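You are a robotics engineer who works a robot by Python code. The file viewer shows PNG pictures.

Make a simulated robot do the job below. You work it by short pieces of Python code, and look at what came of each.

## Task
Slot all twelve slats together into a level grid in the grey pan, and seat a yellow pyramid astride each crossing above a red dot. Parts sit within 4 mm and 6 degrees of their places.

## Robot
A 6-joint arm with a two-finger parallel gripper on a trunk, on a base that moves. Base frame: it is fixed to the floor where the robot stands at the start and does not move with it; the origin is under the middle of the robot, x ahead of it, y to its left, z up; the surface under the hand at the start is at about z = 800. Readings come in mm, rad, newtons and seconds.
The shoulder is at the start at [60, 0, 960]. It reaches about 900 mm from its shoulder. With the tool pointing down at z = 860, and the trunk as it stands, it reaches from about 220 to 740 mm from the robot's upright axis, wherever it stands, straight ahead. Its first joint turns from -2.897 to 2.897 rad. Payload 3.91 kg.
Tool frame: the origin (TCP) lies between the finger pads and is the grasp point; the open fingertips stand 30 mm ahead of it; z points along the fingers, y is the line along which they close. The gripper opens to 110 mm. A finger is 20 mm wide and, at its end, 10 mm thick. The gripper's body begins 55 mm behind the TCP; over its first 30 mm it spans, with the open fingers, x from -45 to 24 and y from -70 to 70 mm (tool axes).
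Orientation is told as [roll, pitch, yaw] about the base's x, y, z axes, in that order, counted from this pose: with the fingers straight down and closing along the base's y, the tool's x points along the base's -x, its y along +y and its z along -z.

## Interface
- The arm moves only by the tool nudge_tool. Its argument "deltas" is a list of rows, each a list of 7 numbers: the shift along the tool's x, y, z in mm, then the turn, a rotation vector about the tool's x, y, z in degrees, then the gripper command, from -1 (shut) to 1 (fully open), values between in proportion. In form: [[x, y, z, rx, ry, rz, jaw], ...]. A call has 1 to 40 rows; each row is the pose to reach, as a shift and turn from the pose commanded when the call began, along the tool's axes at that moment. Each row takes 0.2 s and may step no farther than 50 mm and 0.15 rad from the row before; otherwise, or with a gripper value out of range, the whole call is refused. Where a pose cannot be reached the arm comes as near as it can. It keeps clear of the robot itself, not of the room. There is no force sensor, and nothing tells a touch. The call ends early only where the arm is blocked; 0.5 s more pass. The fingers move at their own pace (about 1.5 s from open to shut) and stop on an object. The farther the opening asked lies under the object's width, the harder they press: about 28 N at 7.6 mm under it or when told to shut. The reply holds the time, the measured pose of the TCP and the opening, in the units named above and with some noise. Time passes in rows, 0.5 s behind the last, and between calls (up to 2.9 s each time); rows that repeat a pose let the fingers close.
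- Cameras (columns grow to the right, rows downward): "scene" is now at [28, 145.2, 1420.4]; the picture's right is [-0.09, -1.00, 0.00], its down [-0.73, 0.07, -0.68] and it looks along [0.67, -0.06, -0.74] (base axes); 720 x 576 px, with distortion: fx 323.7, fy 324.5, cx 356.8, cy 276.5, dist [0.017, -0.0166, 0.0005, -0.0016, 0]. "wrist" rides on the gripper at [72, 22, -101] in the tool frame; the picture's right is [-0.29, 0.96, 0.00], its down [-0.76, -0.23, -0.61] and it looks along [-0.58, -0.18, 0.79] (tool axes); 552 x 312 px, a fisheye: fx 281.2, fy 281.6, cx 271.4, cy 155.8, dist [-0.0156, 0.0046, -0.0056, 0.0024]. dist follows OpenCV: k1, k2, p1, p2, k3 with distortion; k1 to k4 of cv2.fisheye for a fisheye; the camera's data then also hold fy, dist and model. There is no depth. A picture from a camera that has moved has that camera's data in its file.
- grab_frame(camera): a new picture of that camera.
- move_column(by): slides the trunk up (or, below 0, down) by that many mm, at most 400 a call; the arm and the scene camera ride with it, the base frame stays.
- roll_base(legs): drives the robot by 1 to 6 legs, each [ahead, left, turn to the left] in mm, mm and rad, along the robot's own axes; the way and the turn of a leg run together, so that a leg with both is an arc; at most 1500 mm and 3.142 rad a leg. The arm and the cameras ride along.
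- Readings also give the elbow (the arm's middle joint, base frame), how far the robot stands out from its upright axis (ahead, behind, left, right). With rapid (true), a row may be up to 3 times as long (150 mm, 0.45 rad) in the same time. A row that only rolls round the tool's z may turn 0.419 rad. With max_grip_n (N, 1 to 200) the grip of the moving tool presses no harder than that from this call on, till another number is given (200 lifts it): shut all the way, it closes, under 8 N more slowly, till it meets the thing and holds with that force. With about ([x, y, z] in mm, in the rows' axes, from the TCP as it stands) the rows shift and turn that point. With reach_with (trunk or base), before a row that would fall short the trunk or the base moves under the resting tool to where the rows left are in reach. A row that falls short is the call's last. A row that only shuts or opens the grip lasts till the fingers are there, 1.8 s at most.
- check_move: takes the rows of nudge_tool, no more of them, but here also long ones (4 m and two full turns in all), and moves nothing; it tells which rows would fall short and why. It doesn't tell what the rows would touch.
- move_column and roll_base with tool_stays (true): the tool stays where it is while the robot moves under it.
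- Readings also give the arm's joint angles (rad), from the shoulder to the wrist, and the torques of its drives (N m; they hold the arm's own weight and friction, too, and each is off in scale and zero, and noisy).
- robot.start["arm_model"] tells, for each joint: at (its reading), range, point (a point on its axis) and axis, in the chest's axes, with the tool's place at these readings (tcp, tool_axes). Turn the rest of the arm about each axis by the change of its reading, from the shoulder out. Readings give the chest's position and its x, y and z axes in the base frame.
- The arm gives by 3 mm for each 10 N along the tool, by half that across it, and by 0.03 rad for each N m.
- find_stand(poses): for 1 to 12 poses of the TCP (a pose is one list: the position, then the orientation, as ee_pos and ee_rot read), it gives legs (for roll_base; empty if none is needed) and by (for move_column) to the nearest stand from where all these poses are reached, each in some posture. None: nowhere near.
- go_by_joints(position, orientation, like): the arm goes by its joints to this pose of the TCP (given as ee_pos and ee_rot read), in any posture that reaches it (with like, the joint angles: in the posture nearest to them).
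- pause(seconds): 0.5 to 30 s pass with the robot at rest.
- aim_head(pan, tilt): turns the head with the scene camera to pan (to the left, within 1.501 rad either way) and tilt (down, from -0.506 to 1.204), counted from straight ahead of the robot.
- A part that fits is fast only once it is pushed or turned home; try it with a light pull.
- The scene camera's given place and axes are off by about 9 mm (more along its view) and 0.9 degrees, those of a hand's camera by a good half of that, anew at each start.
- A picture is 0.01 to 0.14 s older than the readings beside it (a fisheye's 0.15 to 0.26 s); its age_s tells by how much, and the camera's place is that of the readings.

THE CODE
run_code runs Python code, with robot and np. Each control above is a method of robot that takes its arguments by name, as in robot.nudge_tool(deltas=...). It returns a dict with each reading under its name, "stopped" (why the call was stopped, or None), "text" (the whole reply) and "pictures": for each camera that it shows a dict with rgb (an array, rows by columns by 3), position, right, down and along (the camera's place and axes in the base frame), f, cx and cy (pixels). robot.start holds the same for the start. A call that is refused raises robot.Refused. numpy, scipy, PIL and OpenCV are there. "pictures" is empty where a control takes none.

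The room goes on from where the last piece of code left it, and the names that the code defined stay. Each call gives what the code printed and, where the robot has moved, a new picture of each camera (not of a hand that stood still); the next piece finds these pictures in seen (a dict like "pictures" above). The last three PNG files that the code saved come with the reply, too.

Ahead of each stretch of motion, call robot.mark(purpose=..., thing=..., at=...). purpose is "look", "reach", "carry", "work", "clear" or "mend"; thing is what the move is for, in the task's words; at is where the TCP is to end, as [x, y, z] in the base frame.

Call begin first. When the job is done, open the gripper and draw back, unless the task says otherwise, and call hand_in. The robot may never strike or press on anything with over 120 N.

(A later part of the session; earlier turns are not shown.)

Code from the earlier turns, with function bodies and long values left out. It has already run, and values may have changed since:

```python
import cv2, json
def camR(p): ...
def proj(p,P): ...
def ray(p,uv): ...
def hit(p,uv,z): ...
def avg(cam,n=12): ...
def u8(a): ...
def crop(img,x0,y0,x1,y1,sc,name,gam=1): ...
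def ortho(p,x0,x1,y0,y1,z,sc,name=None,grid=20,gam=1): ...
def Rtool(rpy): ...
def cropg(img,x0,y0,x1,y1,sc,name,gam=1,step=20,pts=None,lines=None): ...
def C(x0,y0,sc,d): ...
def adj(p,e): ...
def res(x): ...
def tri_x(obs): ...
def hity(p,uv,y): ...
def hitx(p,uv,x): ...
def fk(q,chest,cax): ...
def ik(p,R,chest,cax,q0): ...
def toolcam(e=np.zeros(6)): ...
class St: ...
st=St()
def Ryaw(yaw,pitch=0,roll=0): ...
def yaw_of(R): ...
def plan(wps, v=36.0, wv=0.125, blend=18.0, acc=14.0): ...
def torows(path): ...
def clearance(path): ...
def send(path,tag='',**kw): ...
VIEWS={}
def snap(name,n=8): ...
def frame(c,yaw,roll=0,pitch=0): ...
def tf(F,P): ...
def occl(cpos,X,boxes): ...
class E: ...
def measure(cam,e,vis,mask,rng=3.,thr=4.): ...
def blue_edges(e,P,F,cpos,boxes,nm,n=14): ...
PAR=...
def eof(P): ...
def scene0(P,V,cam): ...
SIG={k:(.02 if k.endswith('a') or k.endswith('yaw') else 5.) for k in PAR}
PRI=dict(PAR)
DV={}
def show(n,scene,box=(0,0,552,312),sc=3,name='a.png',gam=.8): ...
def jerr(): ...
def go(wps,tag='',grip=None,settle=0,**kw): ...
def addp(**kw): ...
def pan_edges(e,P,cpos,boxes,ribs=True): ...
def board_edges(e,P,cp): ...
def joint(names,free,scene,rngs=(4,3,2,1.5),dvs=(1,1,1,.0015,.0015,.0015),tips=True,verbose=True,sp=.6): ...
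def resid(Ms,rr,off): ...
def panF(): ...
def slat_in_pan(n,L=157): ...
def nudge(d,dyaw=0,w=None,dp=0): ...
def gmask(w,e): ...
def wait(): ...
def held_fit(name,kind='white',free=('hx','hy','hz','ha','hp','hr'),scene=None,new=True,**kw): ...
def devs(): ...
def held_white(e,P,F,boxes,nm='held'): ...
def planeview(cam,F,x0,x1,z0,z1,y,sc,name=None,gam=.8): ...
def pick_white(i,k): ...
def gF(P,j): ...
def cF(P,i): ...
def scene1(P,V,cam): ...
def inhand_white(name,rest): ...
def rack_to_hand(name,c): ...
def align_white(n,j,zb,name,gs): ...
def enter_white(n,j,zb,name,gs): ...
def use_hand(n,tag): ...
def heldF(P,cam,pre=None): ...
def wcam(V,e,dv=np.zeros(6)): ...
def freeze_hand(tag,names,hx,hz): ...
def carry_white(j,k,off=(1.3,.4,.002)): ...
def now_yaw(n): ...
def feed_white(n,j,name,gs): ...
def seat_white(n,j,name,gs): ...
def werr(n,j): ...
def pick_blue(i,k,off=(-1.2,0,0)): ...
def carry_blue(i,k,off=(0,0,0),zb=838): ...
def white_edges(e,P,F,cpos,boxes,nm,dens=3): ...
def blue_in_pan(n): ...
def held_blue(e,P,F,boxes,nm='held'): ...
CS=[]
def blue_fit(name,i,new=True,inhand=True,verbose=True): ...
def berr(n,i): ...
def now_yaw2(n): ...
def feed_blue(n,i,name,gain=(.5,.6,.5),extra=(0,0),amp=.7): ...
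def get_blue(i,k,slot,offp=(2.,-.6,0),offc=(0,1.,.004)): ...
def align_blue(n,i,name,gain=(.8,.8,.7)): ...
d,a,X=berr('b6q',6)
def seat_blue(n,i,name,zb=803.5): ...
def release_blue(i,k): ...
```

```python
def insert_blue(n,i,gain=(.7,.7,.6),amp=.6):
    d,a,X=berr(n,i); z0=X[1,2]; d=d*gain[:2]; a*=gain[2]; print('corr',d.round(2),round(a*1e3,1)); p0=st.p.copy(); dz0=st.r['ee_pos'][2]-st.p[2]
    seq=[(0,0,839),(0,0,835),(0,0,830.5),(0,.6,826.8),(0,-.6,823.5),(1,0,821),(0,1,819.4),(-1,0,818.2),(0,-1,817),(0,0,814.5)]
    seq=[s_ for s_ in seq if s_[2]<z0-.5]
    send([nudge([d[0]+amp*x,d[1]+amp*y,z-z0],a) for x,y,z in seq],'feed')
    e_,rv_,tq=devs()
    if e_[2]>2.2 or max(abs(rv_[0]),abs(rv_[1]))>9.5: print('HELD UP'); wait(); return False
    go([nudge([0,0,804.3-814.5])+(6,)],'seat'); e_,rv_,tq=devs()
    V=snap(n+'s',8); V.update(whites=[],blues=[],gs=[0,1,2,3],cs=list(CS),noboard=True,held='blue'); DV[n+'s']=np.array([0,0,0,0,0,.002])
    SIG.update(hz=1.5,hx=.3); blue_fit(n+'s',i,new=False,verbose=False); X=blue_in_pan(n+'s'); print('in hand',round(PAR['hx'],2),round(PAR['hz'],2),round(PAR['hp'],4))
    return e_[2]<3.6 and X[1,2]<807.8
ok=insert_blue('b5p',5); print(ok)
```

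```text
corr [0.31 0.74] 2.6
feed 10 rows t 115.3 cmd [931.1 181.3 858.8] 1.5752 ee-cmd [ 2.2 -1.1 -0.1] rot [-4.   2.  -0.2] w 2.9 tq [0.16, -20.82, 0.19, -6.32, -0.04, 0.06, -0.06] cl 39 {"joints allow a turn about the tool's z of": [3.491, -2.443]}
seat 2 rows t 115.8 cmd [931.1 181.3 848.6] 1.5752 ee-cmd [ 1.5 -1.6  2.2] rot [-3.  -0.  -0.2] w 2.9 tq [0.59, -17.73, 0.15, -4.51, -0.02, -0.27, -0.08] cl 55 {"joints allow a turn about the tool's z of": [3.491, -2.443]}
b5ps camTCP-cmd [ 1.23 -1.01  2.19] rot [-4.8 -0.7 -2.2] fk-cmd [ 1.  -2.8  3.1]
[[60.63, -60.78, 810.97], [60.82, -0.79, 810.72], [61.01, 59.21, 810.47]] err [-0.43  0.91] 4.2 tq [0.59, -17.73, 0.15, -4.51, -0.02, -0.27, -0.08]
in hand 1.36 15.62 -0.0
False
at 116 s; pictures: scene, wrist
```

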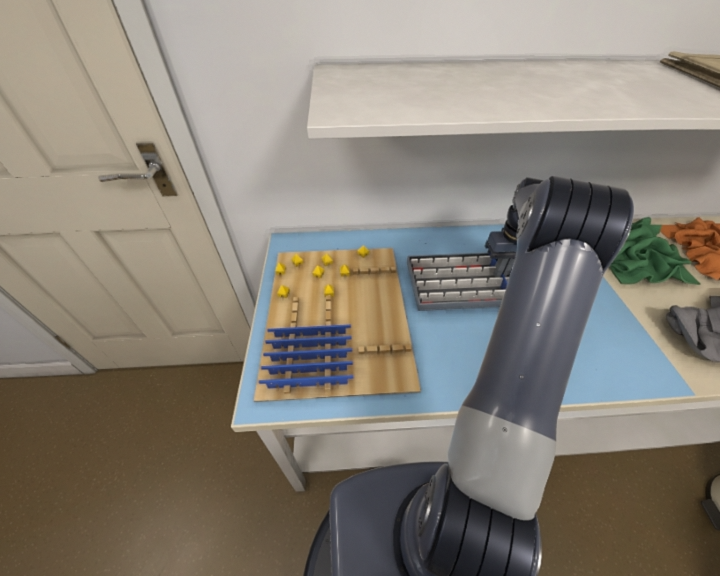

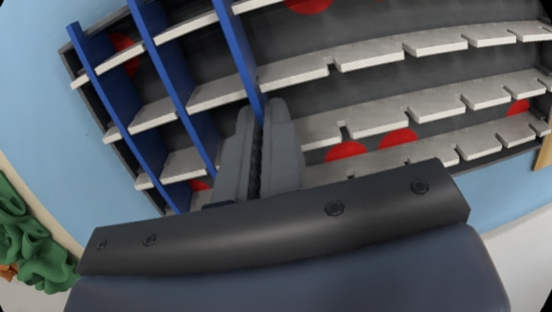

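```python
def insert_blue(n,i,gain=(.7,.7,.6),amp=.6):
    d,a,X=berr(n,i); z0=X[1,2]; d=d*gain[:2]; a*=gain[2]; print('corr',d.round(2),round(a*1e3,1)); hz0=PAR['hz']
    seq=[(0,0,839),(0,0,835),(0,0,830.5),(0,.6,826.8),(0,-.6,823.5),(1,0,821),(0,1,819.4),(-1,0,818.2),(0,-1,817),(0,0,814.5)]
    seq=[s_ for s_ in seq if s_[2]<z0-.5]
    send([nudge([d[0]+amp*x,d[1]+amp*y,z-z0],a) for x,y,z in seq],'feed')
    e_,rv_,tq=devs()
    if e_[2]>2.2 or max(abs(rv_[0]),abs(rv_[1]))>9.5: print('HELD UP'); wait(); return False
    go([nudge([0,0,804.3-814.5])+(6,)],'seat'); e_,rv_,tq=devs()
    V=snap(n+'s',8); V.update(whites=[],blues=[],gs=[0,1,2,3],cs=list(CS),noboard=True,held='blue'); DV[n+'s']=np.array([0,0,2,0,0,.002])
    SIG.update(hz=2,hx=.3,hp=.03); joint([n+'s'],['hz','hp'],scene1,rngs=(5,3,2,1.5),tips=False,dvs=(2,2,5,.003,.003,.008),verbose=False); SIG['hp']=.003
    top=(st.r['ee_pos'][2]+V['pt'][2])/2-hz0; print('in hand',round(hz0,2),'->',round(PAR['hz'],2),'pitch',round(PAR['hp'],4),'top',round(top,1))
    return 833<top<836.6 and abs(PAR['hz']-hz0)<1.3
def do_blue(i,k,slot):
    get_blue(i,k,slot,offp=(.7,-.3,0),offc=(-.2,-.6,.001)); n=f'b{i}p'; d,a,X=berr(n,slot)
    if np.abs(d).max()>1.5:
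        align_blue(n,slot,n+'2'); n+='2'; d,a,X=berr(n,slot)
        if np.abs(d).max()>1.8: print('still off'); return False
    return insert_blue(n,slot)
release_blue(5,3)
ok=do_blue(4,4,4); print(ok)
```

```text
release 1 rows t 116.6 cmd [931.1 181.3 848.6] 1.5752 ee-cmd [ 1.9 -2.   0.5] rot [-4.  -0.  -0.2] w 11.2 tq [0.15, -21.48, 0.16, -5.69, 0.07, 0.04, -0.04] cl 58 {"joints allow a turn about the tool's z of": [3.491, -2.443]}
to b4 19 rows t 120.9 cmd [449.7  37.4 849.5] -3.1361 ee-cmd [-2.   0.  -1.5] rot [ 3.  -6.  -2.9] w 3.7 tq [0.37, -15.34, 0.16, -4.6, 0.06, 0.02, -0.07] cl 38 {"joints allow a turn about the tool's z of": [4.014, -1.92]}
b4g camTCP-cmd [-2.53  1.07 -1.12] rot [-1.  -5.6 -0.7] fk-cmd [-1.5 -1.1 -1.1]
b4g 70 med|r| 0.15 dv [ 0.4 -1.3  0.2  2.8  0.3  1. ] true-cmd [-2.15 -0.22 -0.94] [ 1.7 -5.3  0.3] sd [1.1  0.08 0.15 0.99 2.36 1.73]
in hand [ 2.76  0.12 15.09]
carry 17 rows t 124.8 cmd [891.1 182.1 884.1] 1.5746 ee-cmd [ 2.5 -0.1 -0.8] rot [-3.   5.   1.4] w 3.6 tq [-0.1, -20.67, 0.11, -5.73, 0.04, 0.01, -0.09] cl 29 {"joints allow a turn about the tool's z of": [3.316, -2.618]}
pause t 125.3 ee-cmd [ 2.2 -0.1 -0.7] rot [-3.   2.   2.4] w 3.6
b4p camTCP-cmd [ 1.95  0.61 -0.78] rot [-1.6  3.9  4.1] fk-cmd [-0.1 -2.1  0.1]
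hx 1.80±0.17, hy -0.0494±0.0734, hz 14.23±0.43, ha -0.0001±0.0010, hp 0.0004±0.0029, hr 0.0005±0.0023, g0x 0.69±0.14, g0y -0.06±0.12, g0a -0.0009±0.0009, g1x 0.64±0.13, g1y 0.09±0.09, g1a -0.0014±0.0006, g2x 0.46±0.14, g2y 0.05±0.09, g2a -0.0017±0.0006, g3x 0.57±0.15, g3y 0.12±0.11, g3a -0.0015±0.0007
b4p 665 med|r| 0.14 dv [-1.6 -2.1  0.3 -0.6 -0.3 -1.9] true-cmd [ 0.31 -1.54 -0.5 ] [-2.2  3.7  2.2] sd [0.11 0.1  0.07 1.09 0.66 0.48]
[[20.78, -60.06, 840.17], [20.72, -0.06, 840.06], [20.65, 59.93, 839.95]] err [-0.18  0.08] -0.4 tq [0.23, -20.37, 0.16, -6.06, 0.07, 0.06, -0.06]
{'c5': (26, 0.55, 1.09), 'c6': (42, 0.05, 0.23), 'c6e': (2, 0.09, 1.43), 'c7': (43, 0.14, 0.29), 'c7e': (1, -1.52, 0.0), 'dot': (65, -0.07, 0.37), 'g0': (32, 0.12, 0.39), 'g0e': (13, -0.04, 0.43), 'g1': (76, -0.01, 0.1), 'g1e': (30, 0.28, 0.59), 'g2': (64, 0.05, 0.1), 'g2e': (24, 0.07, 0.46), 'g3': (54, 0.14, 0.11), 'g3e': (24, -0.0, 0.45), 'heldb': (16, -0.02, 0.17), 'helde': (8, 0.0, 0.13), 'heldt': (22, 0.01, 0.27), 'panin': (45, -0.04, 0.3), 'panout': (40, 0.02, 0.3), 'rib': (28, 0.17, 0.81), 'ribe': (10, -0.43, 0.35)}
corr [-0.13  0.06] -0.2
feed 10 rows t 127.5 cmd [891.  182.2 858.5] 1.5743 ee-cmd [ 1.6 -1.   0.6] rot [-4.   2.   2.7] w 3.6 tq [-0.27, -20.46, 0.15, -6.66, 0.08, -0.13, -0.03] cl 35 {"joints allow a turn about the tool's z of": [3.316, -2.618]}
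seat 2 rows t 128.2 cmd [891.  182.2 848.3] 1.5743 ee-cmd [1.9 0.4 0.9] rot [-3.   2.   2.7] w 3.6 tq [0.84, -17.79, 0.17, -4.85, 0.06, -0.46, -0.13] cl 51 {"joints allow a turn about the tool's z of": [3.316, -2.618]}
b4ps camTCP-cmd [-0.4   0.81  1.25] rot [-1.8  4.4  3.4] fk-cmd [-0.1 -1.1  1.3]
in hand 14.23 -> 13.85 pitch 0.0099 top 835.2
True
at 128 s; pictures: scene, wrist
```

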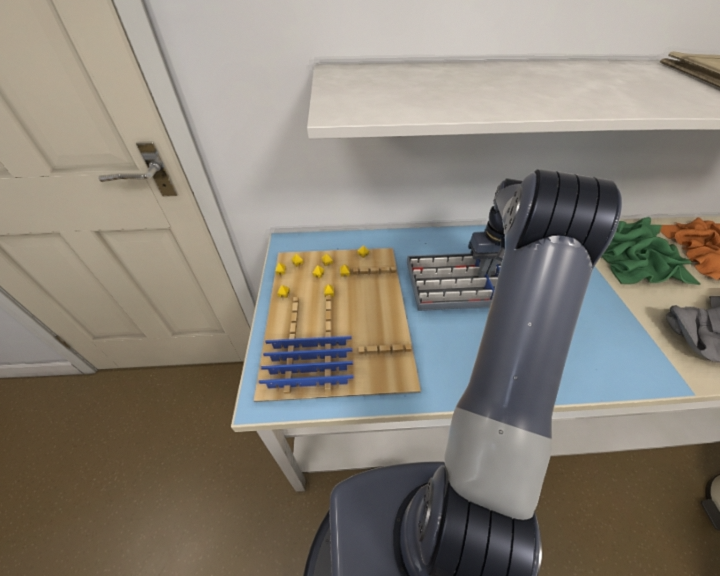

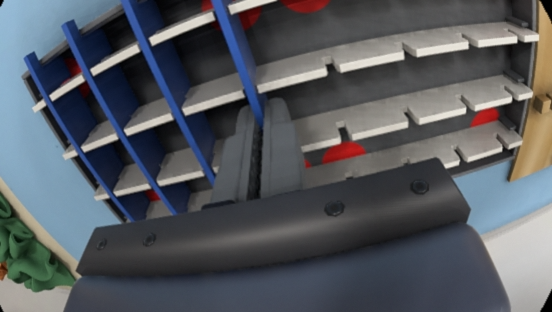

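```python
release_blue(4,4)
ok=do_blue(3,5,3); print(ok)
```

```text
release 1 rows t 129.0 cmd [891.  182.2 848.3] 1.5743 ee-cmd [ 0.3 -1.2 -1.2] rot [-5.   4.   2.7] w 11.4 tq [0.27, -20.84, 0.13, -5.52, 0.05, 0.01, -0.06] cl 53 {"joints allow a turn about the tool's z of": [3.316, -2.618]}
to b3 19 rows t 133.7 cmd [449.9   7.6 849.5] -3.1366 ee-cmd [-1.3 -0.7 -0.3] rot [-1.  -2.  -0.4] w 3.2 tq [0.24, -14.23, 0.15, -4.44, 0.05, 0.04, -0.07] cl 36 {"joints allow a turn about the tool's z of": [4.014, -1.92]}
b3g camTCP-cmd [-1.99  0.53 -1.75] rot [-3.6 -1.  -1. ] fk-cmd [-0.7 -1.2 -0.3]
b3g 61 med|r| 0.2 dv [ 0.4 -1.1  1.4  0.7  0.5  1.8] true-cmd [-1.57 -0.53 -0.32] [-3.  -0.5  0.8] sd [0.97 0.08 0.18 1.08 2.57 1.79]
in hand [ 2.26 -0.26 15.69]
carry 17 rows t 137.5 cmd [851.2 181.4 884.7] 1.5746 ee-cmd [ 1.8 -1.   0.4] rot [ 3.  -6.  -1.6] w 3.2 tq [0.49, -19.41, 0.17, -5.7, 0.0, -0.07, -0.11] cl 26 {"joints allow a turn about the tool's z of": [3.316, -2.618]}
pause t 138.0 ee-cmd [ 1.8 -1.1  0.2] rot [ 3.  -6.  -1.6] w 3.2
b3p camTCP-cmd [ 0.43 -1.26  1.05] rot [ 2.1 -4.1 -2.5] fk-cmd [-0.  -2.3  1.6]
hx 1.27±0.18, hy -0.0699±0.0738, hz 14.51±0.43, ha 0.0001±0.0010, hp -0.0001±0.0029, hr 0.0001±0.0023, g0x 0.41±0.13, g0y 0.49±0.10, g0a -0.0009±0.0008, g1x 0.43±0.12, g1y 0.46±0.08, g1a -0.0010±0.0006, g2x 0.35±0.13, g2y 0.37±0.09, g2a -0.0010±0.0006, g3x 0.38±0.16, g3y 0.29±0.11, g3a -0.0011±0.0007
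b3p 706 med|r| 0.13 dv [-0.2 -1.4 -0.5 -0.1 -0.2 -2. ] true-cmd [ 0.24 -2.63  0.53] [ 2.1 -4.4 -4.5] sd [0.08 0.1  0.06 1.06 0.54 0.45]
[[-19.22, -60.95, 841.29], [-18.9, -0.95, 841.41], [-18.57, 59.05, 841.53]] err [-0.65  1.25] 5.6 tq [0.19, -19.44, 0.14, -5.98, 0.05, 0.04, -0.08]
{'c4': (26, -0.11, 0.2), 'c5': (41, -0.08, 0.22), 'c5e': (2, 0.23, 1.24), 'c6': (44, 0.11, 0.21), 'c6e': (2, -1.29, 0.08), 'c7': (42, 0.23, 0.46), 'dot': (43, 0.01, 0.28), 'g0': (44, 0.07, 0.15), 'g0e': (18, -0.04, 0.39), 'g1': (76, -0.0, 0.09), 'g1e': (30, 0.06, 0.72), 'g2': (65, 0.05, 0.1), 'g2e': (24, 0.07, 0.58), 'g3': (54, 0.14, 0.11), 'g3e': (22, 0.06, 0.51), 'heldb': (16, 0.01, 0.19), 'helde': (8, 0.01, 0.18), 'heldt': (22, 0.03, 0.22), 'panin': (46, -0.28, 0.41), 'panout': (51, 0.05, 0.16), 'rib': (20, 0.04, 0.83), 'ribe': (10, -0.72, 0.31)}
corr [-0.46  0.88] 3.4
feed 10 rows t 140.3 cmd [850.7 182.3 857.8] 1.578 ee-cmd [ 0.9 -0.5  0.2] rot [ 3. -6. -5.] w 3.2 tq [-0.13, -19.77, 0.16, -5.51, -0.02, 0.01, -0.02] cl 32 {"joints allow a turn about the tool's z of": [3.316, -2.618]}
seat 2 rows t 141.0 cmd [850.7 182.3 847.6] 1.578 ee-cmd [ 2.4 -1.1  2.2] rot [ 1. -6. -5.] w 3.2 tq [0.35, -16.62, 0.12, -4.09, 0.02, -0.14, -0.07] cl 48 {"joints allow a turn about the tool's z of": [3.316, -2.618]}
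b3ps camTCP-cmd [ 0.83 -1.02  2.4 ] rot [ 1.4 -4.1 -6.5] fk-cmd [ 0.9 -1.8  2.9]
in hand 14.51 -> 14.61 pitch -0.0041 top 835.4
True
at 141 s; pictures: scene, wrist
```

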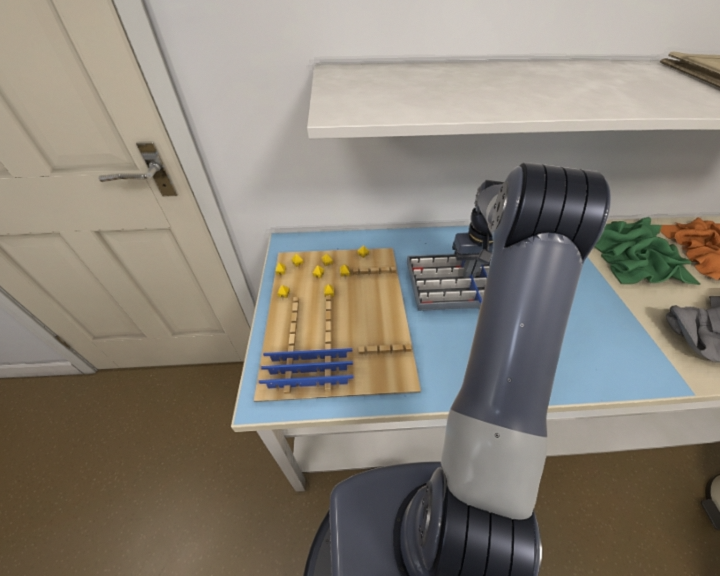

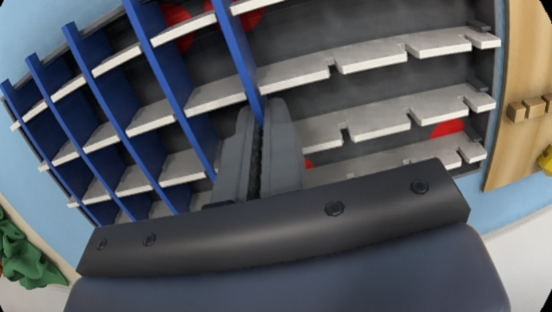

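```python
def get_blue(i,k,slot,offp=(2.,-.6,0),offc=(0,1.,.004)):
    pick_blue(i,k,offp); assert 2.3<st.r['width']<4.5
    n=f'b{i}g'; V=snap(n,6); V.update(whites=[],blues=list(range(i+1)),w=6,nopan=True)
    joint([n],[],scene1,rngs=(6,4,3,2),tips=False,dvs=(1.2,2,2,.003,.003,.005))
    rack_to_hand(n,[PAR[f'b{i}x']-.8,PAR[f'b{i}y'],PAR['bz']-.0]); PAR['hz']=PRI['hz']=PAR['hz']-.8
    carry_blue(slot,k,offc,zb=839)
    SIG.update(hz=3,hx=1.5); o=blue_fit(f'b{i}p',slot); PRI.update(hx=PAR['hx'],hz=PAR['hz']); resid(*o)
    m=o[0][0][4]=='helde'; assert m.sum()>=7 and np.abs(o[1][m]).max()<.9,'notches'
def do_blue(i,k,slot):
    get_blue(i,k,slot,offp=(-.5,-.3,0),offc=(.1,-1.5,0)); n=f'b{i}p'; d,a,X=berr(n,slot)
    if np.abs(d).max()>1.5:
        align_blue(n,slot,n+'2'); n+='2'; d,a,X=berr(n,slot)
        if np.abs(d).max()>1.8: print('still off'); return False
    return insert_blue(n,slot)
for i in range(3): PAR[f'b{i}x']=450.6
release_blue(3,5)
ok=do_blue(2,6,2); print(ok)
```

```text
release 1 rows t 141.6 cmd [850.7 182.3 847.6] 1.578 ee-cmd [ 2.2 -2.4  0. ] rot [-1. -3.  4.] w 10.8 tq [0.22, -20.32, 0.2, -5.26, 0.07, -0.06, -0.11] cl 50 {"joints allow a turn about the tool's z of": [3.316, -2.618]}
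to b2 19 rows t 146.6 cmd [451.1 -22.3 849.5] -3.136 ee-cmd [ 0.7 -0.1 -1.9] rot [-1. -5. -2.] w 3.4 tq [0.24, -12.86, 0.11, -4.26, -0.02, 0.03, -0.05] cl 34 {"joints allow a turn about the tool's z of": [3.84, -1.92]}
b2g camTCP-cmd [ 0.53  1.61 -2.09] rot [ 0.5 -4.1 -1.8] fk-cmd [ 0.5 -0.7 -1.2]
b2g 49 med|r| 0.33 dv [-0.1 -1.6  0.6  0.5  1.3 -1.1] true-cmd [ 0.44 -0.04 -1.49] [ 1.  -2.8 -2.9] sd [1.02 0.08 0.26 1.25 2.72 1.91]
in hand [-1.78  0.27 14.51]
carry 18 rows t 151.4 cmd [811.  178.1 882.2] 1.5756 ee-cmd [ 1.1 -0.2  0.9] rot [ 1.  -5.   1.4] w 3.4 tq [-0.14, -18.45, 0.21, -6.03, 0.03, 0.12, -0.02] cl 26 {"joints allow a turn about the tool's z of": [3.142, -2.618]}
pause t 151.9 ee-cmd [ 1.  -0.2  0.8] rot [ 1.  -5.   1.4] w 3.4
b2p camTCP-cmd [ 2.44  1.44 -1.3 ] rot [ 1.9 -3.3  0.6] fk-cmd [ 1.2 -1.5  0.6]
hx -1.06±0.19, hy -0.0329±0.0740, hz 14.11±0.44, ha -0.0002±0.0010, hp 0.0003±0.0029, hr 0.0000±0.0023, g0x 0.39±0.13, g0y 0.64±0.08, g0a -0.0014±0.0007, g1x 0.56±0.12, g1y 0.55±0.08, g1a -0.0012±0.0006, g2x 0.50±0.14, g2y 0.41±0.09, g2a -0.0009±0.0007, g3x 0.59±0.17, g3y 0.30±0.12, g3a -0.0009±0.0007
b2p 749 med|r| 0.16 dv [-1.9 -2.7  0.5 -0.9 -2.6 -1. ] true-cmd [ 0.58 -1.26 -0.76] [ 1.  -6.  -0.3] sd [0.08 0.1  0.08 1.04 0.56 0.47]
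[[-58.75, -60.43, 837.98], [-58.72, -0.44, 838.05], [-58.68, 59.56, 838.13]] err [-0.6   0.74] -0.1 tq [0.26, -18.83, 0.2, -5.81, 0.05, 0.03, -0.06]
{'c3': (26, -0.2, 0.69), 'c4': (41, -0.07, 0.27), 'c4e': (2, -0.19, 0.08), 'c5': (42, -0.14, 0.38), 'c5e': (2, 1.26, 0.13), 'c6': (42, 0.29, 0.25), 'c6e': (2, 1.45, 0.06), 'c7': (42, 0.36, 0.44), 'dot': (42, 0.13, 0.33), 'g0': (55, 0.04, 0.21), 'g0e': (21, 0.04, 0.26), 'g1': (78, 0.04, 0.11), 'g1e': (28, 0.11, 0.61), 'g2': (64, 0.1, 0.11), 'g2e': (21, 0.19, 0.23), 'g3': (54, 0.12, 0.11), 'g3e': (18, 0.18, 0.31), 'heldb': (16, 0.02, 0.16), 'helde': (8, 0.02, 0.21), 'heldt': (22, -0.01, 0.2), 'panin': (48, -0.21, 0.6), 'panout': (54, 0.1, 0.18), 'rib': (15, -0.04, 0.69), 'ribe': (6, -0.87, 0.21)}
corr [-0.42  0.52] -0.1
feed 9 rows t 153.9 cmd [810.6 178.6 858.7] 1.5755 ee-cmd [ 0.8  0.  -0.1] rot [-1.  -5.   1.5] w 3.4 tq [-0.08, -19.34, 0.09, -5.64, 0.01, -0.04, -0.03] cl 33 {"joints allow a turn about the tool's z of": [3.142, -2.618]}
seat 2 rows t 154.8 cmd [810.6 178.6 848.5] 1.5755 ee-cmd [0.8 0.8 0.6] rot [-2.  -5.   1.5] w 3.4 tq [-0.07, -18.55, 0.17, -4.69, 0.08, -0.09, -0.04] cl 47 {"joints allow a turn about the tool's z of": [3.142, -2.618]}
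b2ps camTCP-cmd [0.82 0.83 0.75] rot [-1.1 -4.3  1.3] fk-cmd [-1.1 -1.6  1.5]
in hand 14.11 -> 14.28 pitch -0.0037 top 835.1
True
at 155 s; pictures: scene, wrist
```

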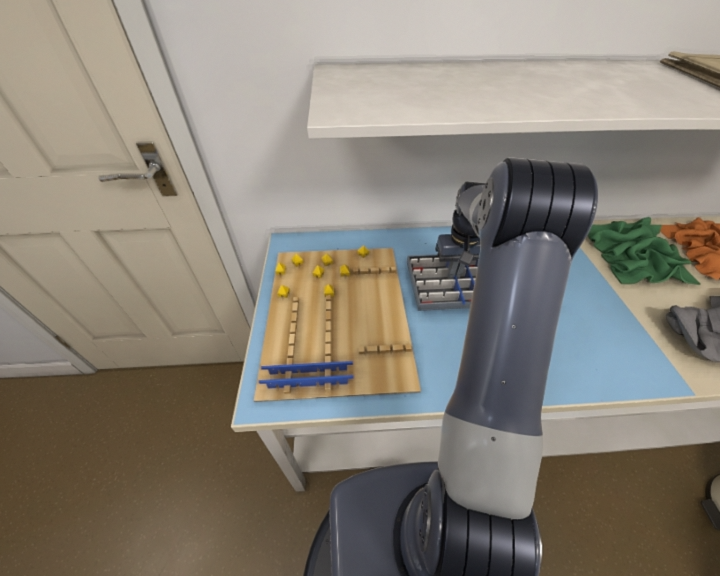

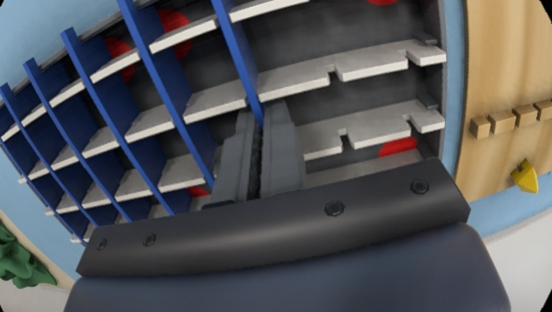

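```python
release_blue(2,6)
ok=do_blue(1,7,1); print(ok)
```

```text
release 1 rows t 155.3 cmd [810.6 178.6 848.5] 1.5755 ee-cmd [ 0.7 -0.4  1. ] rot [-3.   4.   2.5] w 11.3 tq [0.45, -19.58, 0.09, -5.21, 0.13, -0.06, -0.1] cl 49 {"joints allow a turn about the tool's z of": [3.142, -2.618]}
to b1 19 rows t 160.4 cmd [451.1 -52.3 849.5] -3.1365 ee-cmd [ 0.8 -2.8 -0.2] rot [ 0.  -1.  -2.5] w 3.1 tq [0.09, -11.48, 0.16, -4.34, -0.01, 0.05, -0.04] cl 34 {"joints allow a turn about the tool's z of": [3.84, -2.094]}
b1g camTCP-cmd [ 0.13 -0.67 -0.46] rot [-0.3 -2.  -1.6] fk-cmd [ 0.5 -1.8  0.3]
b1g 34 med|r| 0.26 dv [ 0.4 -0.3  2.3 -0.9 -1.5  1.9] true-cmd [ 0.58 -1.02  1.83] [-1.3 -3.5  0.3] sd [0.94 0.08 0.44 1.47 2.8  2.1 ]
in hand [-1.94 -0.75 17.83]
carry 17 rows t 164.7 cmd [771.1 177.7 885.5] 1.5756 ee-cmd [ 2.8 -0.1  0.3] rot [-1.  -0.  -0.6] w 3.1 tq [-0.07, -18.92, 0.19, -5.52, 0.08, -0.06, -0.03] cl 25 {"joints allow a turn about the tool's z of": [3.142, -2.793]}
pause t 165.2 ee-cmd [ 2.5 -0.4  0.6] rot [-1.  -0.  -0.6] w 3.1
b1p camTCP-cmd [1.58 0.15 0.57] rot [0.4 1.5 1.3] fk-cmd [ 1.  -1.3  0.6]
hx -0.88±0.18, hy -0.0521±0.0738, hz 14.79±0.44, ha -0.0000±0.0010, hp 0.0000±0.0029, hr 0.0011±0.0023, g0x 0.28±0.12, g0y 0.49±0.08, g0a -0.0013±0.0007, g1x 0.42±0.12, g1y 0.45±0.08, g1a -0.0008±0.0006, g2x 0.38±0.15, g2y 0.40±0.09, g2a -0.0008±0.0007, g3x 0.50±0.18, g3y 0.28±0.12, g3a -0.0015±0.0008
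b1p 820 med|r| 0.15 dv [-0.2 -1.4 -0.9  0.7 -0.3 -2.3] true-cmd [ 1.37 -1.22 -0.36] [ 1.2  1.2 -1. ] sd [0.07 0.11 0.1  1.   0.58 0.46]
[[-98.14, -60.74, 841.01], [-98.07, -0.74, 841.09], [-98.01, 59.26, 841.16]] err [-1.24  1.04] 0.3 tq [0.08, -18.83, 0.18, -5.56, 0.07, 0.02, -0.04]
{'c2': (26, -0.2, 1.01), 'c3': (41, 0.02, 0.23), 'c3e': (2, 0.53, 0.02), 'c4': (42, -0.01, 0.29), 'c4e': (2, 0.76, 0.09), 'c5': (42, 0.23, 0.27), 'c5e': (2, 1.48, 0.1), 'c6': (42, 0.28, 0.26), 'c7': (40, 0.61, 0.59), 'dot': (58, -0.09, 0.25), 'g0': (64, 0.09, 0.18), 'g0e': (21, -0.02, 0.09), 'g1': (74, 0.06, 0.15), 'g1e': (27, -0.07, 0.26), 'g2': (66, 0.11, 0.11), 'g2e': (24, -0.05, 0.48), 'g3': (54, 0.14, 0.13), 'g3e': (20, -0.06, 0.51), 'heldb': (16, -0.1, 0.14), 'helde': (8, 0.07, 0.17), 'heldt': (22, -0.01, 0.26), 'panin': (54, -0.21, 0.54), 'panout': (55, -0.01, 0.21), 'rib': (12, 0.11, 0.73), 'ribe': (6, -1.19, 0.49)}
corr [-0.87  0.73] 0.2
feed 10 rows t 167.5 cmd [770.3 178.4 858.9] 1.5757 ee-cmd [0.1 0.1 0.9] rot [-1.  -0.  -0.7] w 3.1 tq [0.67, -18.72, 0.15, -5.8, 0.06, -0.01, -0.08] cl 30 {"joints allow a turn about the tool's z of": [3.142, -2.793]}
seat 2 rows t 168.2 cmd [770.3 178.4 848.7] 1.5757 ee-cmd [-0.3  0.6  1.8] rot [-1.  -0.  -0.7] w 3.1 tq [0.92, -16.59, 0.21, -4.81, 0.02, 0.17, -0.08] cl 45 {"joints allow a turn about the tool's z of": [3.142, -2.793]}
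b1ps camTCP-cmd [-0.11  0.76  1.47] rot [-1.   0.1 -0.2] fk-cmd [-0.8 -1.1  2.5]
in hand 14.79 -> 15.02 pitch -0.0035 top 835.6
True
at 168 s; pictures: scene, wrist
```

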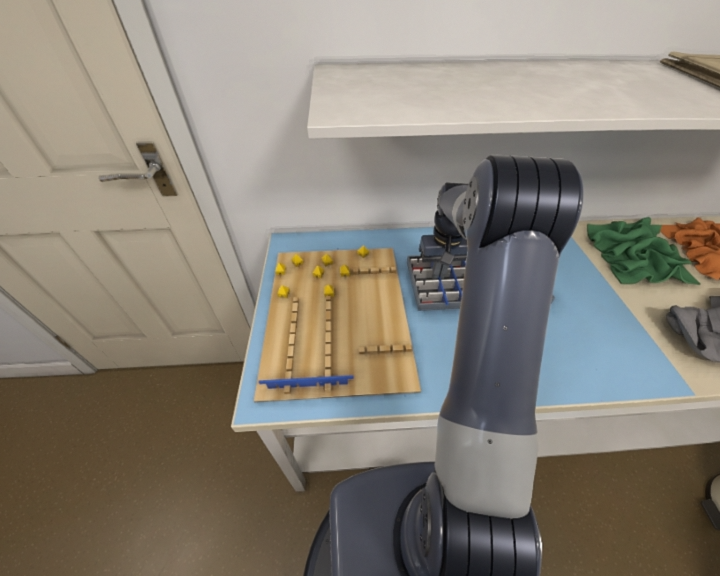

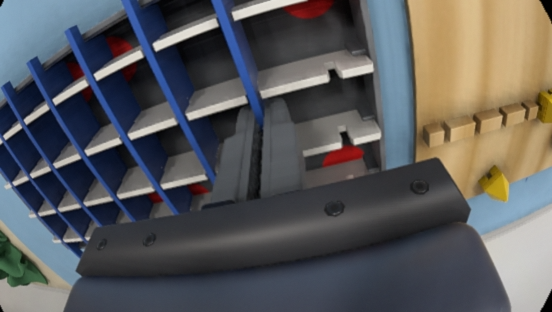

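```python
release_blue(1,7)
pick_blue(0,8,(0,-.6,0)); assert 2.3<st.r['width']<4.5
V=snap('b0g',6); hx=450.2-(V['pt'][0]+st.r['ee_pos'][0])/2; hz=(V['pt'][2]+st.r['ee_pos'][2])/2-834.2; print(hx,hz)
PAR.update(hx=hx,hz=hz,hy=0,ha=0,hp=0,hr=0); PRI.update(hx=hx,hz=hz)
carry_blue(0,8,(.5,-1.4,-.001),zb=839)
SIG.update(hz=3,hx=1.5); o=blue_fit('b0p',0); PRI.update(hx=PAR['hx'],hz=PAR['hz']); resid(*o)
m=o[0][0][4]=='helde'; assert m.sum()>=7 and np.abs(o[1][m]).max()<.9,'notches'
n='b0p'; d,a,X=berr(n,0)
if np.abs(d).max()>1.5: align_blue(n,0,n+'2'); n+='2'; d,a,X=berr(n,0)
if np.abs(d).max()<1.8: print(insert_blue(n,0))
```

```text
release 1 rows t 168.8 cmd [770.3 178.4 848.7] 1.5757 ee-cmd [ 0.2 -1.5 -0.6] rot [-3.  -0.  -0.7] w 11.2 tq [0.23, -19.22, 0.18, -5.1, 0.06, -0.06, -0.08] cl 47 {"joints allow a turn about the tool's z of": [3.142, -2.793]}
to b0 19 rows t 173.8 cmd [450.6 -81.8 849.5] -3.1371 ee-cmd [0.2 0.9 0.6] rot [-0.   2.  -2.9] w 3.4 tq [1.67, -10.33, 0.14, -4.94, -0.38, -0.43, -0.05] cl 33 {"joints allow a turn about the tool's z of": [3.84, -2.094]}
b0g camTCP-cmd [0.96 1.96 1.29] rot [ 0.6  3.9 -2.7] fk-cmd [1.  0.3 0.9]
-0.981068092796761 16.242616908024274
carry 17 rows t 178.3 cmd [730.8 178.4 884.7] 1.5766 ee-cmd [-0.4 -2.1  0.1] rot [ 2.   1.  -1.6] w 3.4 tq [-0.03, -18.48, 0.15, -5.51, 0.06, -0.03, -0.04] cl 24 {"joints allow a turn about the tool's z of": [3.142, -2.793]}
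pause t 178.8 ee-cmd [-0.4 -2.   0.1] rot [ 2.   1.  -1.6] w 3.4
b0p camTCP-cmd [-0.41 -0.61  0.22] rot [ 3.5 -0.3 -0.2] fk-cmd [-0.1 -1.9  0.5]
hx -0.94±0.19, hy -0.0722±0.0743, hz 15.79±0.45, ha 0.0001±0.0010, hp -0.0003±0.0029, hr -0.0002±0.0023, g0x 0.24±0.13, g0y 0.48±0.09, g0a -0.0013±0.0007, g1x 0.38±0.12, g1y 0.47±0.09, g1a -0.0009±0.0007, g2x 0.43±0.17, g2y 0.44±0.11, g2a -0.0009±0.0008, g3x 0.57±0.21, g3y 0.25±0.15, g3a -0.0016±0.0009
b0p 800 med|r| 0.19 dv [ 1.1 -1.4 -0.4 -0.3  0.2 -2.2] true-cmd [ 0.68 -2.06 -0.17] [ 3.2 -0.1 -2.4] sd [0.1  0.13 0.2  1.07 0.78 0.57]
[[-139.08, -60.57, 839.32], [-139.01, -0.57, 839.49], [-138.93, 59.43, 839.67]] err [-0.19  0.87] -0.0 tq [0.22, -18.01, 0.13, -5.83, 0.06, 0.03, -0.06]
{'c1': (27, -0.84, 1.07), 'c2': (41, -0.09, 0.28), 'c2e': (2, 1.0, 0.06), 'c3': (42, -0.01, 0.43), 'c3e': (2, 0.42, 0.06), 'c4': (42, 0.23, 0.25), 'c4e': (2, 0.87, 0.04), 'c5': (42, 0.37, 0.23), 'c5e': (1, 1.5, 0.0), 'c6': (37, 0.34, 0.38), 'c7': (32, 0.81, 0.74), 'dot': (36, -0.51, 0.52), 'g0': (66, 0.1, 0.19), 'g0e': (21, 0.02, 0.25), 'g1': (77, 0.07, 0.13), 'g1e': (27, 0.03, 0.09), 'g2': (66, 0.14, 0.11), 'g2e': (21, 0.05, 0.09), 'g3': (54, 0.15, 0.1), 'g3e': (18, 0.04, 0.09), 'heldb': (16, 0.03, 0.18), 'helde': (8, 0.03, 0.24), 'heldt': (22, 0.1, 0.22), 'panin': (40, 0.01, 0.69), 'panout': (45, 0.13, 0.46), 'rib': (12, 0.19, 0.8), 'ribe': (1, -0.44, 0.0)}
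corr [-0.13  0.61] -0.0
feed 9 rows t 180.8 cmd [730.7 179.  859.7] 1.5766 ee-cmd [ 2.3 -1.5  6.9] rot [ 2.  -1.  -1.6] w 3.4 tq [-0.11, -10.49, 0.13, -1.61, 0.07, -0.12, -0.01] cl 30 {"joints allow a turn about the tool's z of": [3.142, -2.793]}
HELD UP
pause t 181.4 ee-cmd [ 2.2 -1.4  6.9] rot [ 2.  -1.  -1.6] w 3.4
False
at 181 s; pictures: scene, wrist
```

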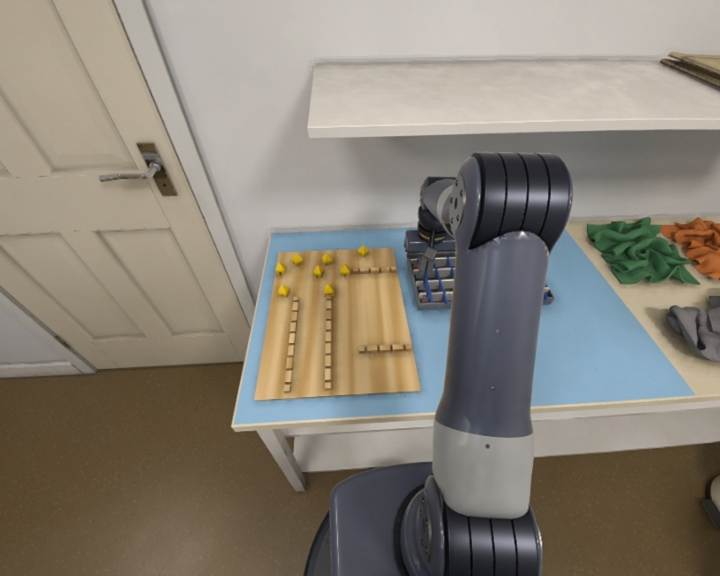

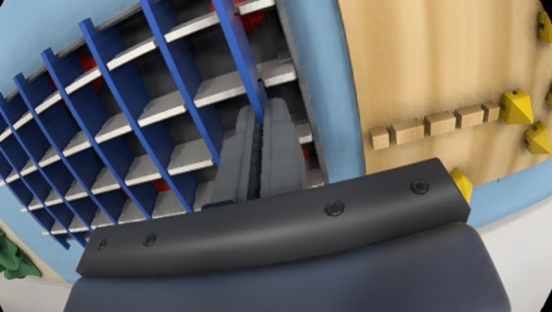

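```python
SIG.update(hz=.8,hx=.3)
resid(*blue_fit('b0q',0))
cropg(VIEWS['b0q']['rgb'],180,0,340,140,7,'a.png',.8,10)
```

```text
b0q camTCP-cmd [1.98 0.96 5.89] rot [ 2.5 -2.3 -0.9] fk-cmd [ 1.6 -0.7  6.2]
hx -0.94±0.30, hy -0.0547±0.0727, hz 15.66±0.43, ha -0.0000±0.0010, hp -0.0000±0.0029, hr -0.0001±0.0023, g0x 0.11±0.12, g0y 0.59±0.09, g0a -0.0012±0.0007, g1x 0.24±0.12, g1y 0.57±0.09, g1a -0.0010±0.0007, g2x 0.35±0.17, g2y 0.53±0.11, g2a -0.0010±0.0008, g3x 0.55±0.27, g3y 0.27±0.20, g3a -0.0017±0.0010
b0q 679 med|r| 0.17 dv [-0.1 -2.6  0.4  0.4  1.1 -1. ] true-cmd [ 1.87 -1.59  6.27] [ 2.9 -1.2 -2. ] sd [0.1  0.11 0.18 1.09 0.76 0.59]
[[-137.97, -59.5, 820.89], [-137.91, 0.5, 821.06], [-137.85, 60.5, 821.23]] err [-1.38 -0.2 ] -0.8 tq [0.05, -11.28, 0.2, -1.52, 0.17, -0.2, -0.06]
{'c1': (26, -0.11, 1.33), 'c2': (38, -0.09, 0.21), 'c2e': (2, 1.08, 0.03), 'c3': (38, 0.12, 0.38), 'c3e': (2, 0.63, 0.01), 'c4': (38, 0.24, 0.22), 'c4e': (2, 0.91, 0.07), 'c5': (35, 0.44, 0.25), 'c6': (32, 0.39, 0.37), 'c7': (19, 0.93, 0.56), 'dot': (26, -0.42, 0.57), 'g0': (59, 0.04, 0.22), 'g0e': (18, 0.07, 0.19), 'g1': (75, 0.08, 0.13), 'g1e': (24, 0.02, 0.14), 'g2': (66, 0.09, 0.08), 'g2e': (21, -0.02, 0.09), 'g3': (24, 0.15, 0.13), 'g3e': (9, -0.03, 0.05), 'heldb': (16, 0.04, 0.24), 'heldt': (22, 0.05, 0.24), 'panin': (39, -0.18, 0.84), 'panout': (37, 0.24, 0.52), 'rib': (10, 0.06, 0.62), 'ribe': (1, 0.29, 0.0)}
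at 181 s; pictures: a.png
```

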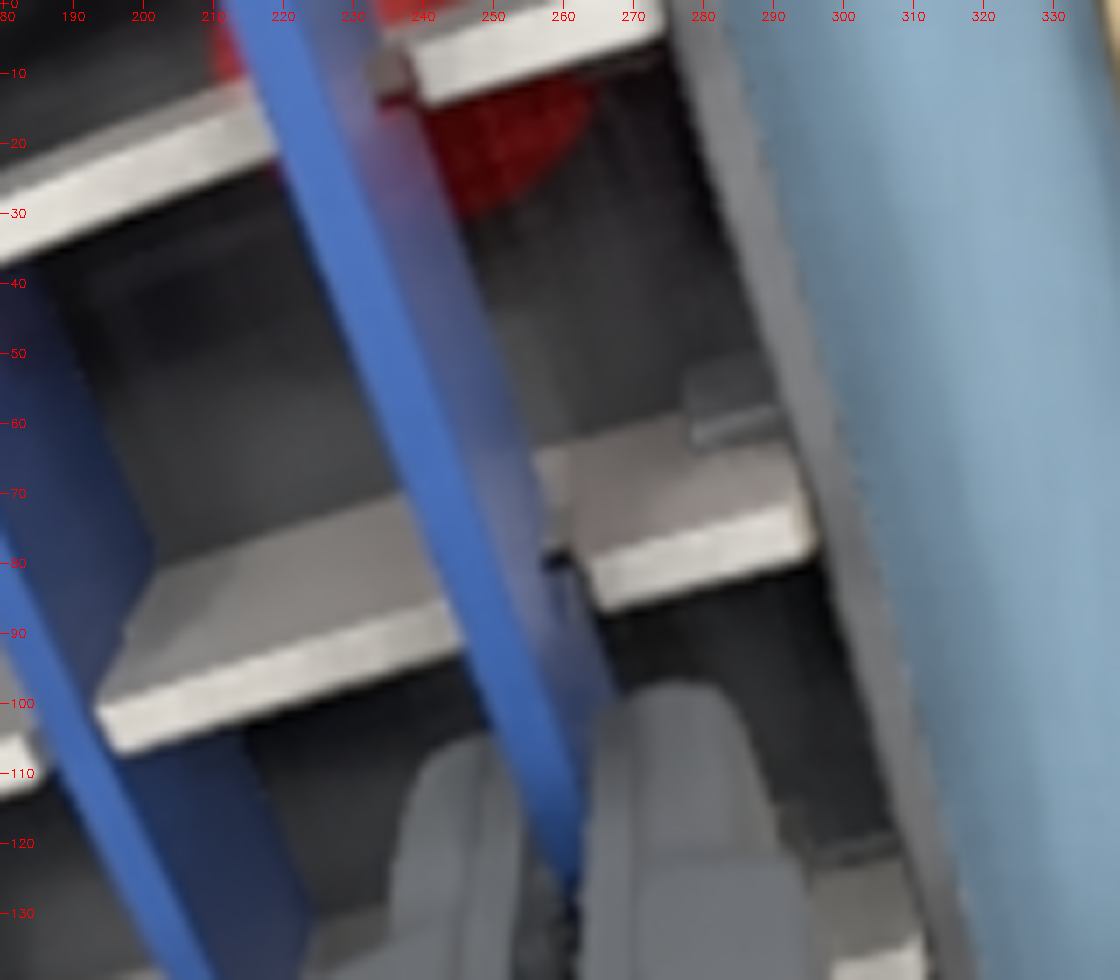

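```python
robot.mark(purpose="mend",thing="blue slat 8",at=[729.5,179,850])
send([nudge([0,0,3]),nudge([-.3,0,5]),nudge([-1.2,0,5]),nudge([-2.0,0,4.5]),nudge([-1.6,0,2.5]),nudge([-1.3,0,0])],'mend')
e_,rv_,tq=devs()
if e_[2]<2.2:
    robot.mark(purpose="carry",thing="blue slat 8",at=[729.5,179,850])
    go([nudge([0,0,-10.2])+(6,)],'seat'); print('top',st.r['ee_pos'][2]-15.75)
```

```text
mend 6 rows t 183.0 cmd [729.4 179.  859.7] 1.5766 ee-cmd [ 1.1 -0.2  0.2] rot [ 2.   1.  -1.6] w 3.4 tq [0.5, -19.0, 0.19, -5.32, 0.04, -0.02, -0.08] cl 38 {"joints allow a turn about the tool's z of": [3.142, -2.793]}
seat 2 rows t 183.7 cmd [729.4 179.  849.5] 1.5766 ee-cmd [0.8 0.2 1.3] rot [ 2.   1.  -1.6] w 3.4 tq [-0.47, -14.97, 0.21, -4.03, 0.07, -0.02, -0.02] cl 44 {"joints allow a turn about the tool's z of": [3.142, -2.793]}
top 835.05
at 184 s; pictures: scene, wrist
```

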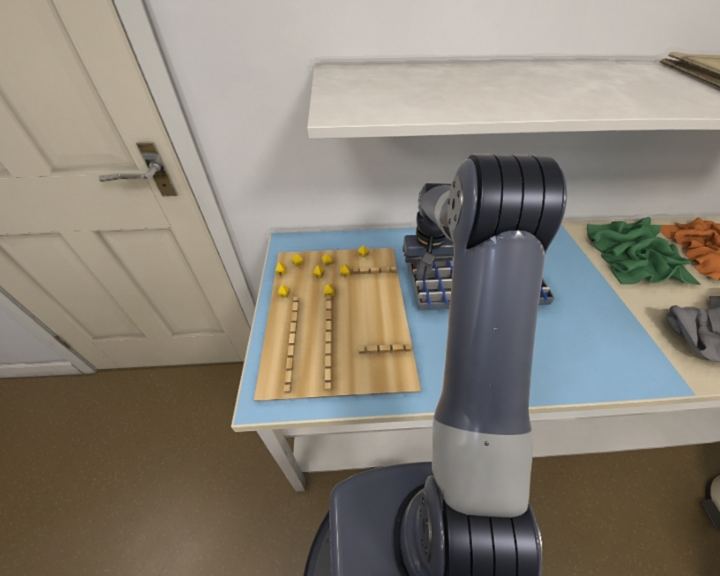

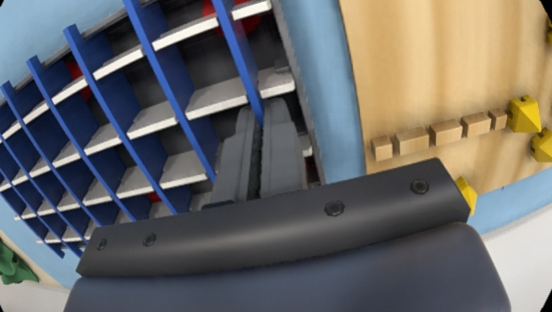

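```python
addp(ys=(26,3),yh=(13,3),yA=(34,4),ysw=(6,1),ysd=(7,2))
P0=[(585.9,297.5),(530.4,224),(483.6,265.7),(462.4,225.7),(490.9,158.7),(402.8,270),(361.2,241),(377,161.3)]
def pyr_verts(P):
    h=P['ys']/2; c=np.array([[h,h],[-h,h],[-h,-h],[h,-h]])
    return np.r_[np.c_[c,np.zeros(4)],np.c_[c,np.full(4,P['yh'])],[[0,0,P['yA']]]]
FACES=[[0,3,2,1]]+[[i,(i+1)%4,(i+1)%4+4,i+4] for i in range(4)]+[[i+4,(i+1)%4+4,8] for i in range(4)]
EDG={}
for fi,f in enumerate(FACES):
    for a,b in zip(f,f[1:]+f[:1]): EDG.setdefault((min(a,b),max(a,b)),[]).append(fi)
def pyr_edges(e,P,F,cpos,boxes,nm,n=6,sel=None):
    Vv=pyr_verts(P); c=(cpos-F[0])@F[1] if sel is None else sel; cen=np.array([0,0,P['yh']*.8])
    fr=[np.cross(Vv[f[1]]-Vv[f[0]],Vv[f[2]]-Vv[f[1]])@(c-Vv[f[0]])>0 for f in FACES]
    for (a,b),(f1,f2) in EDG.items():
        A,B=Vv[a],Vv[b]; sil=fr[f1]!=fr[f2]; inn=cen-(A+B)/2; inn/=np.linalg.norm(inn); tag=nm+('' if sil else 'x')
        if a<4 and b<4:
            g=(P['ysw']/2+2)/P['ys']; e.seg(F,A,A+(B-A)*(.5-g),inn,'yel',tag.replace(nm,nm+'b'),2,.3); e.seg(F,B,B+(A-B)*(.5-g),inn,'yel',tag.replace(nm,nm+'b'),2,.3)
        else: e.seg(F,A,B,inn,'yel',tag,n if a>=4 else 3,.2)
    h=P['ys']/2; boxes.append((F,[-h+.7,-h+.7,0],[h-.7,h-.7,P['yh']])); boxes.append((F,[-h/2,-h/2,0],[h/2,h/2,(P['yh']+P['yA'])/2-1]))
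def yF(P,i): return frame([P[f'y{i}x'],P[f'y{i}y'],P['zB']],P[f'y{i}a'])
def ymask(im): return ((im[...,0]+im[...,1])/2-im[...,2]*1.9>25)
def render_sil(cam,F,shape=(312,552)):
    m=np.zeros(shape,np.uint8); uv=proj(cam,tf(F,pyr_verts(PAR))); cv2.fillConvexPoly(m,cv2.convexHull(np.int32(np.clip(uv,-2000,2000)*16)),1,8,4); return m
YV=['v0','w3h','w2g','w1g','w0g','b7g','b6g','b5g','b4g']
cams={n:wcam(VIEWS[n],eof(PAR),DV[n]) for n in YV}; mks={n:gmask(VIEWS[n]['w'],eof(PAR)) for n in YV}; yms={n:ymask(VIEWS[n]['rgb']) for n in YV}
for i,(x,y) in enumerate(P0):
    sc=[]
    for a in np.radians(np.arange(0,90,5)):
        s_=0
        for n in YV:
            m=render_sil(cams[n],frame([x,y,PAR['zB']],a))&(1-mks[n]); s_+=(m*(2.*yms[n]-1.2)).sum()
        sc.append(s_)
    a=np.radians(5*np.argmax(sc)); addp(**{f'y{i}x':(x,3),f'y{i}y':(y,3),f'y{i}a':(a,.3)}); print(i,np.degrees(a).round(),np.round(sc)[::3])
def scene2(P,V,cam):
    e=E(); boxes=[]; cp=cam['position']
    if not V.get('nopan'): pan_edges(e,P,cp,boxes,ribs=False)
    if not V.get('noboard'): board_edges(e,P,cp)
    for i in V.get('whites',range(4)): white_edges(e,P,frame([P[f'w{i}x'],P[f'w{i}y'],P['wz']],P[f'w{i}a']),cp,boxes,f'w{i}')
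    for i in V.get('blues',range(8)): blue_edges(e,P,frame([P[f'b{i}x'],P[f'b{i}y'],P['bz']],P[f'b{i}a']),cp,boxes,f'b{i}')
    for j in V.get('gs',[]): white_edges(e,P,gF(P,j),cp,boxes,f'g{j}',5)
    for i in V.get('cs',[]): blue_edges(e,P,cF(P,i),cp,boxes,f'c{i}',24)
    for i in V.get('pyr',[]): pyr_edges(e,P,yF(P,i),cp,boxes,f'y{i}')
    for i in V.get('qs',[]): pyr_edges(e,P,qF(P,i),cp,boxes,f'q{i}')
    if V.get('held')=='pyr': held_pyr(e,P,cam,boxes)
    return e.done(),boxes
for n in YV: VIEWS[n]['pyr']=list(range(8))
YP=[f'y{i}{c}' for i in range(8) for c in 'xya']
Ms,rr,off=joint(YV,YP+['ys','yh','yA'],scene2,rngs=(5,4,3,2,1.5),tips=False,dvs=(1.5,1.5,1.5,.002,.002,.004))
show('b7g',scene2,(0,0,240,235),5,'a.png'); show('w0g',scene2,(330,0,552,235),5,'b.png')
```

```text
0 40.0 [-53. -43. -40. -34. -56. -61.]
1 0.0 [2056. 1678. 1388. 1327. 1507. 1829.]
2 15.0 [ 953. 1080.  851.  719.  752.  856.]
3 75.0 [3850. 3620. 3629. 3870. 3869. 3976.]
4 10.0 [4544. 4556. 3915. 3472. 3514. 3950.]
5 40.0 [ 622.  870. 1153. 1234.  838.  610.]
6 55.0 [805. 872. 947. 952. 936. 892.]
7 65.0 [354. 354. 387. 421. 552. 508.]
y0x 585.91±0.40, y0y 300.29±0.46, y0a 0.69±0.04, y1x 531.50±0.11, y1y 227.70±0.16, y1a 0.03±0.01, y2x 484.64±0.13, y2y 271.94±0.19, y2a 0.40±0.01, y3x 461.75±0.12, y3y 227.64±0.13, y3a 1.17±0.01, y4x 490.22±0.10, y4y 159.09±0.10, y4a 0.05±0.01, y5x 402.19±0.16, y5y 275.06±0.19, y5a 0.59±0.01, y6x 359.27±0.26, y6y 243.86±0.22, y6a 1.52±0.02, y7x 376.21±0.21, y7y 162.93±0.18, y7a 1.39±0.02, ys 23.05±0.07, yh 12.65±0.16, yA 33.35±0.13
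v0 486 med|r| 0.21 dv [-0.1  0.4  0.3 -1.3 -1.2  2.7]  sd 
w3h 518 med|r| 0.12 dv [-1.1  1.4  0.1  2.3  1.3  2.5] true-cmd [-1.79  1.01  0.16] [-2.7  4.4 -1.2] sd 
w2g 415 med|r| 0.12 dv [-1.5 -0.6  0.6  0.9 -0.9  1.5] true-cmd [-0.84 -0.6   0.37] [-4.   2.7  2.4] sd 
w1g 386 med|r| 0.12 dv [-1.7 -0.9  1.2  1.  -0.   1.2] true-cmd [-0.95 -0.56  0.9 ] [-3.6 -3.8  0.4] sd 
w0g 352 med|r| 0.16 dv [-2.2 -0.2  1.5  1.2  0.5  1.7] true-cmd [-1.48 -1.05 -0.73] [ 2.8 -2.4  1.3] sd 
b7g 256 med|r| 0.14 dv [ 1.  -1.1 -0.3  0.6 -0.6  2.5] true-cmd [ 1.74 -0.73 -0.1 ] [ 2.1 -4.4 -0.7] sd 
b6g 255 med|r| 0.17 dv [ 1.7  0.   0.6  1.2 -0.9  1.1] true-cmd [-0.02 -0.05 -1.34] [-2.8 -2.7 -0.8] sd 
b5g 249 med|r| 0.15 dv [ 0.8 -1.7 -0.6  2.1 -1.1  4. ] true-cmd [-0.04 -0.08  0.5 ] [ 0.2 -2.4 -1.4] sd 
b4g 194 med|r| 0.14 dv [ 1.2 -1.3  0.1  1.8  0.5  1.5] true-cmd [-1.37 -0.2  -0.99] [ 0.8 -5.1  0.9] sd
at 184 s; pictures: a.png, b.png
```

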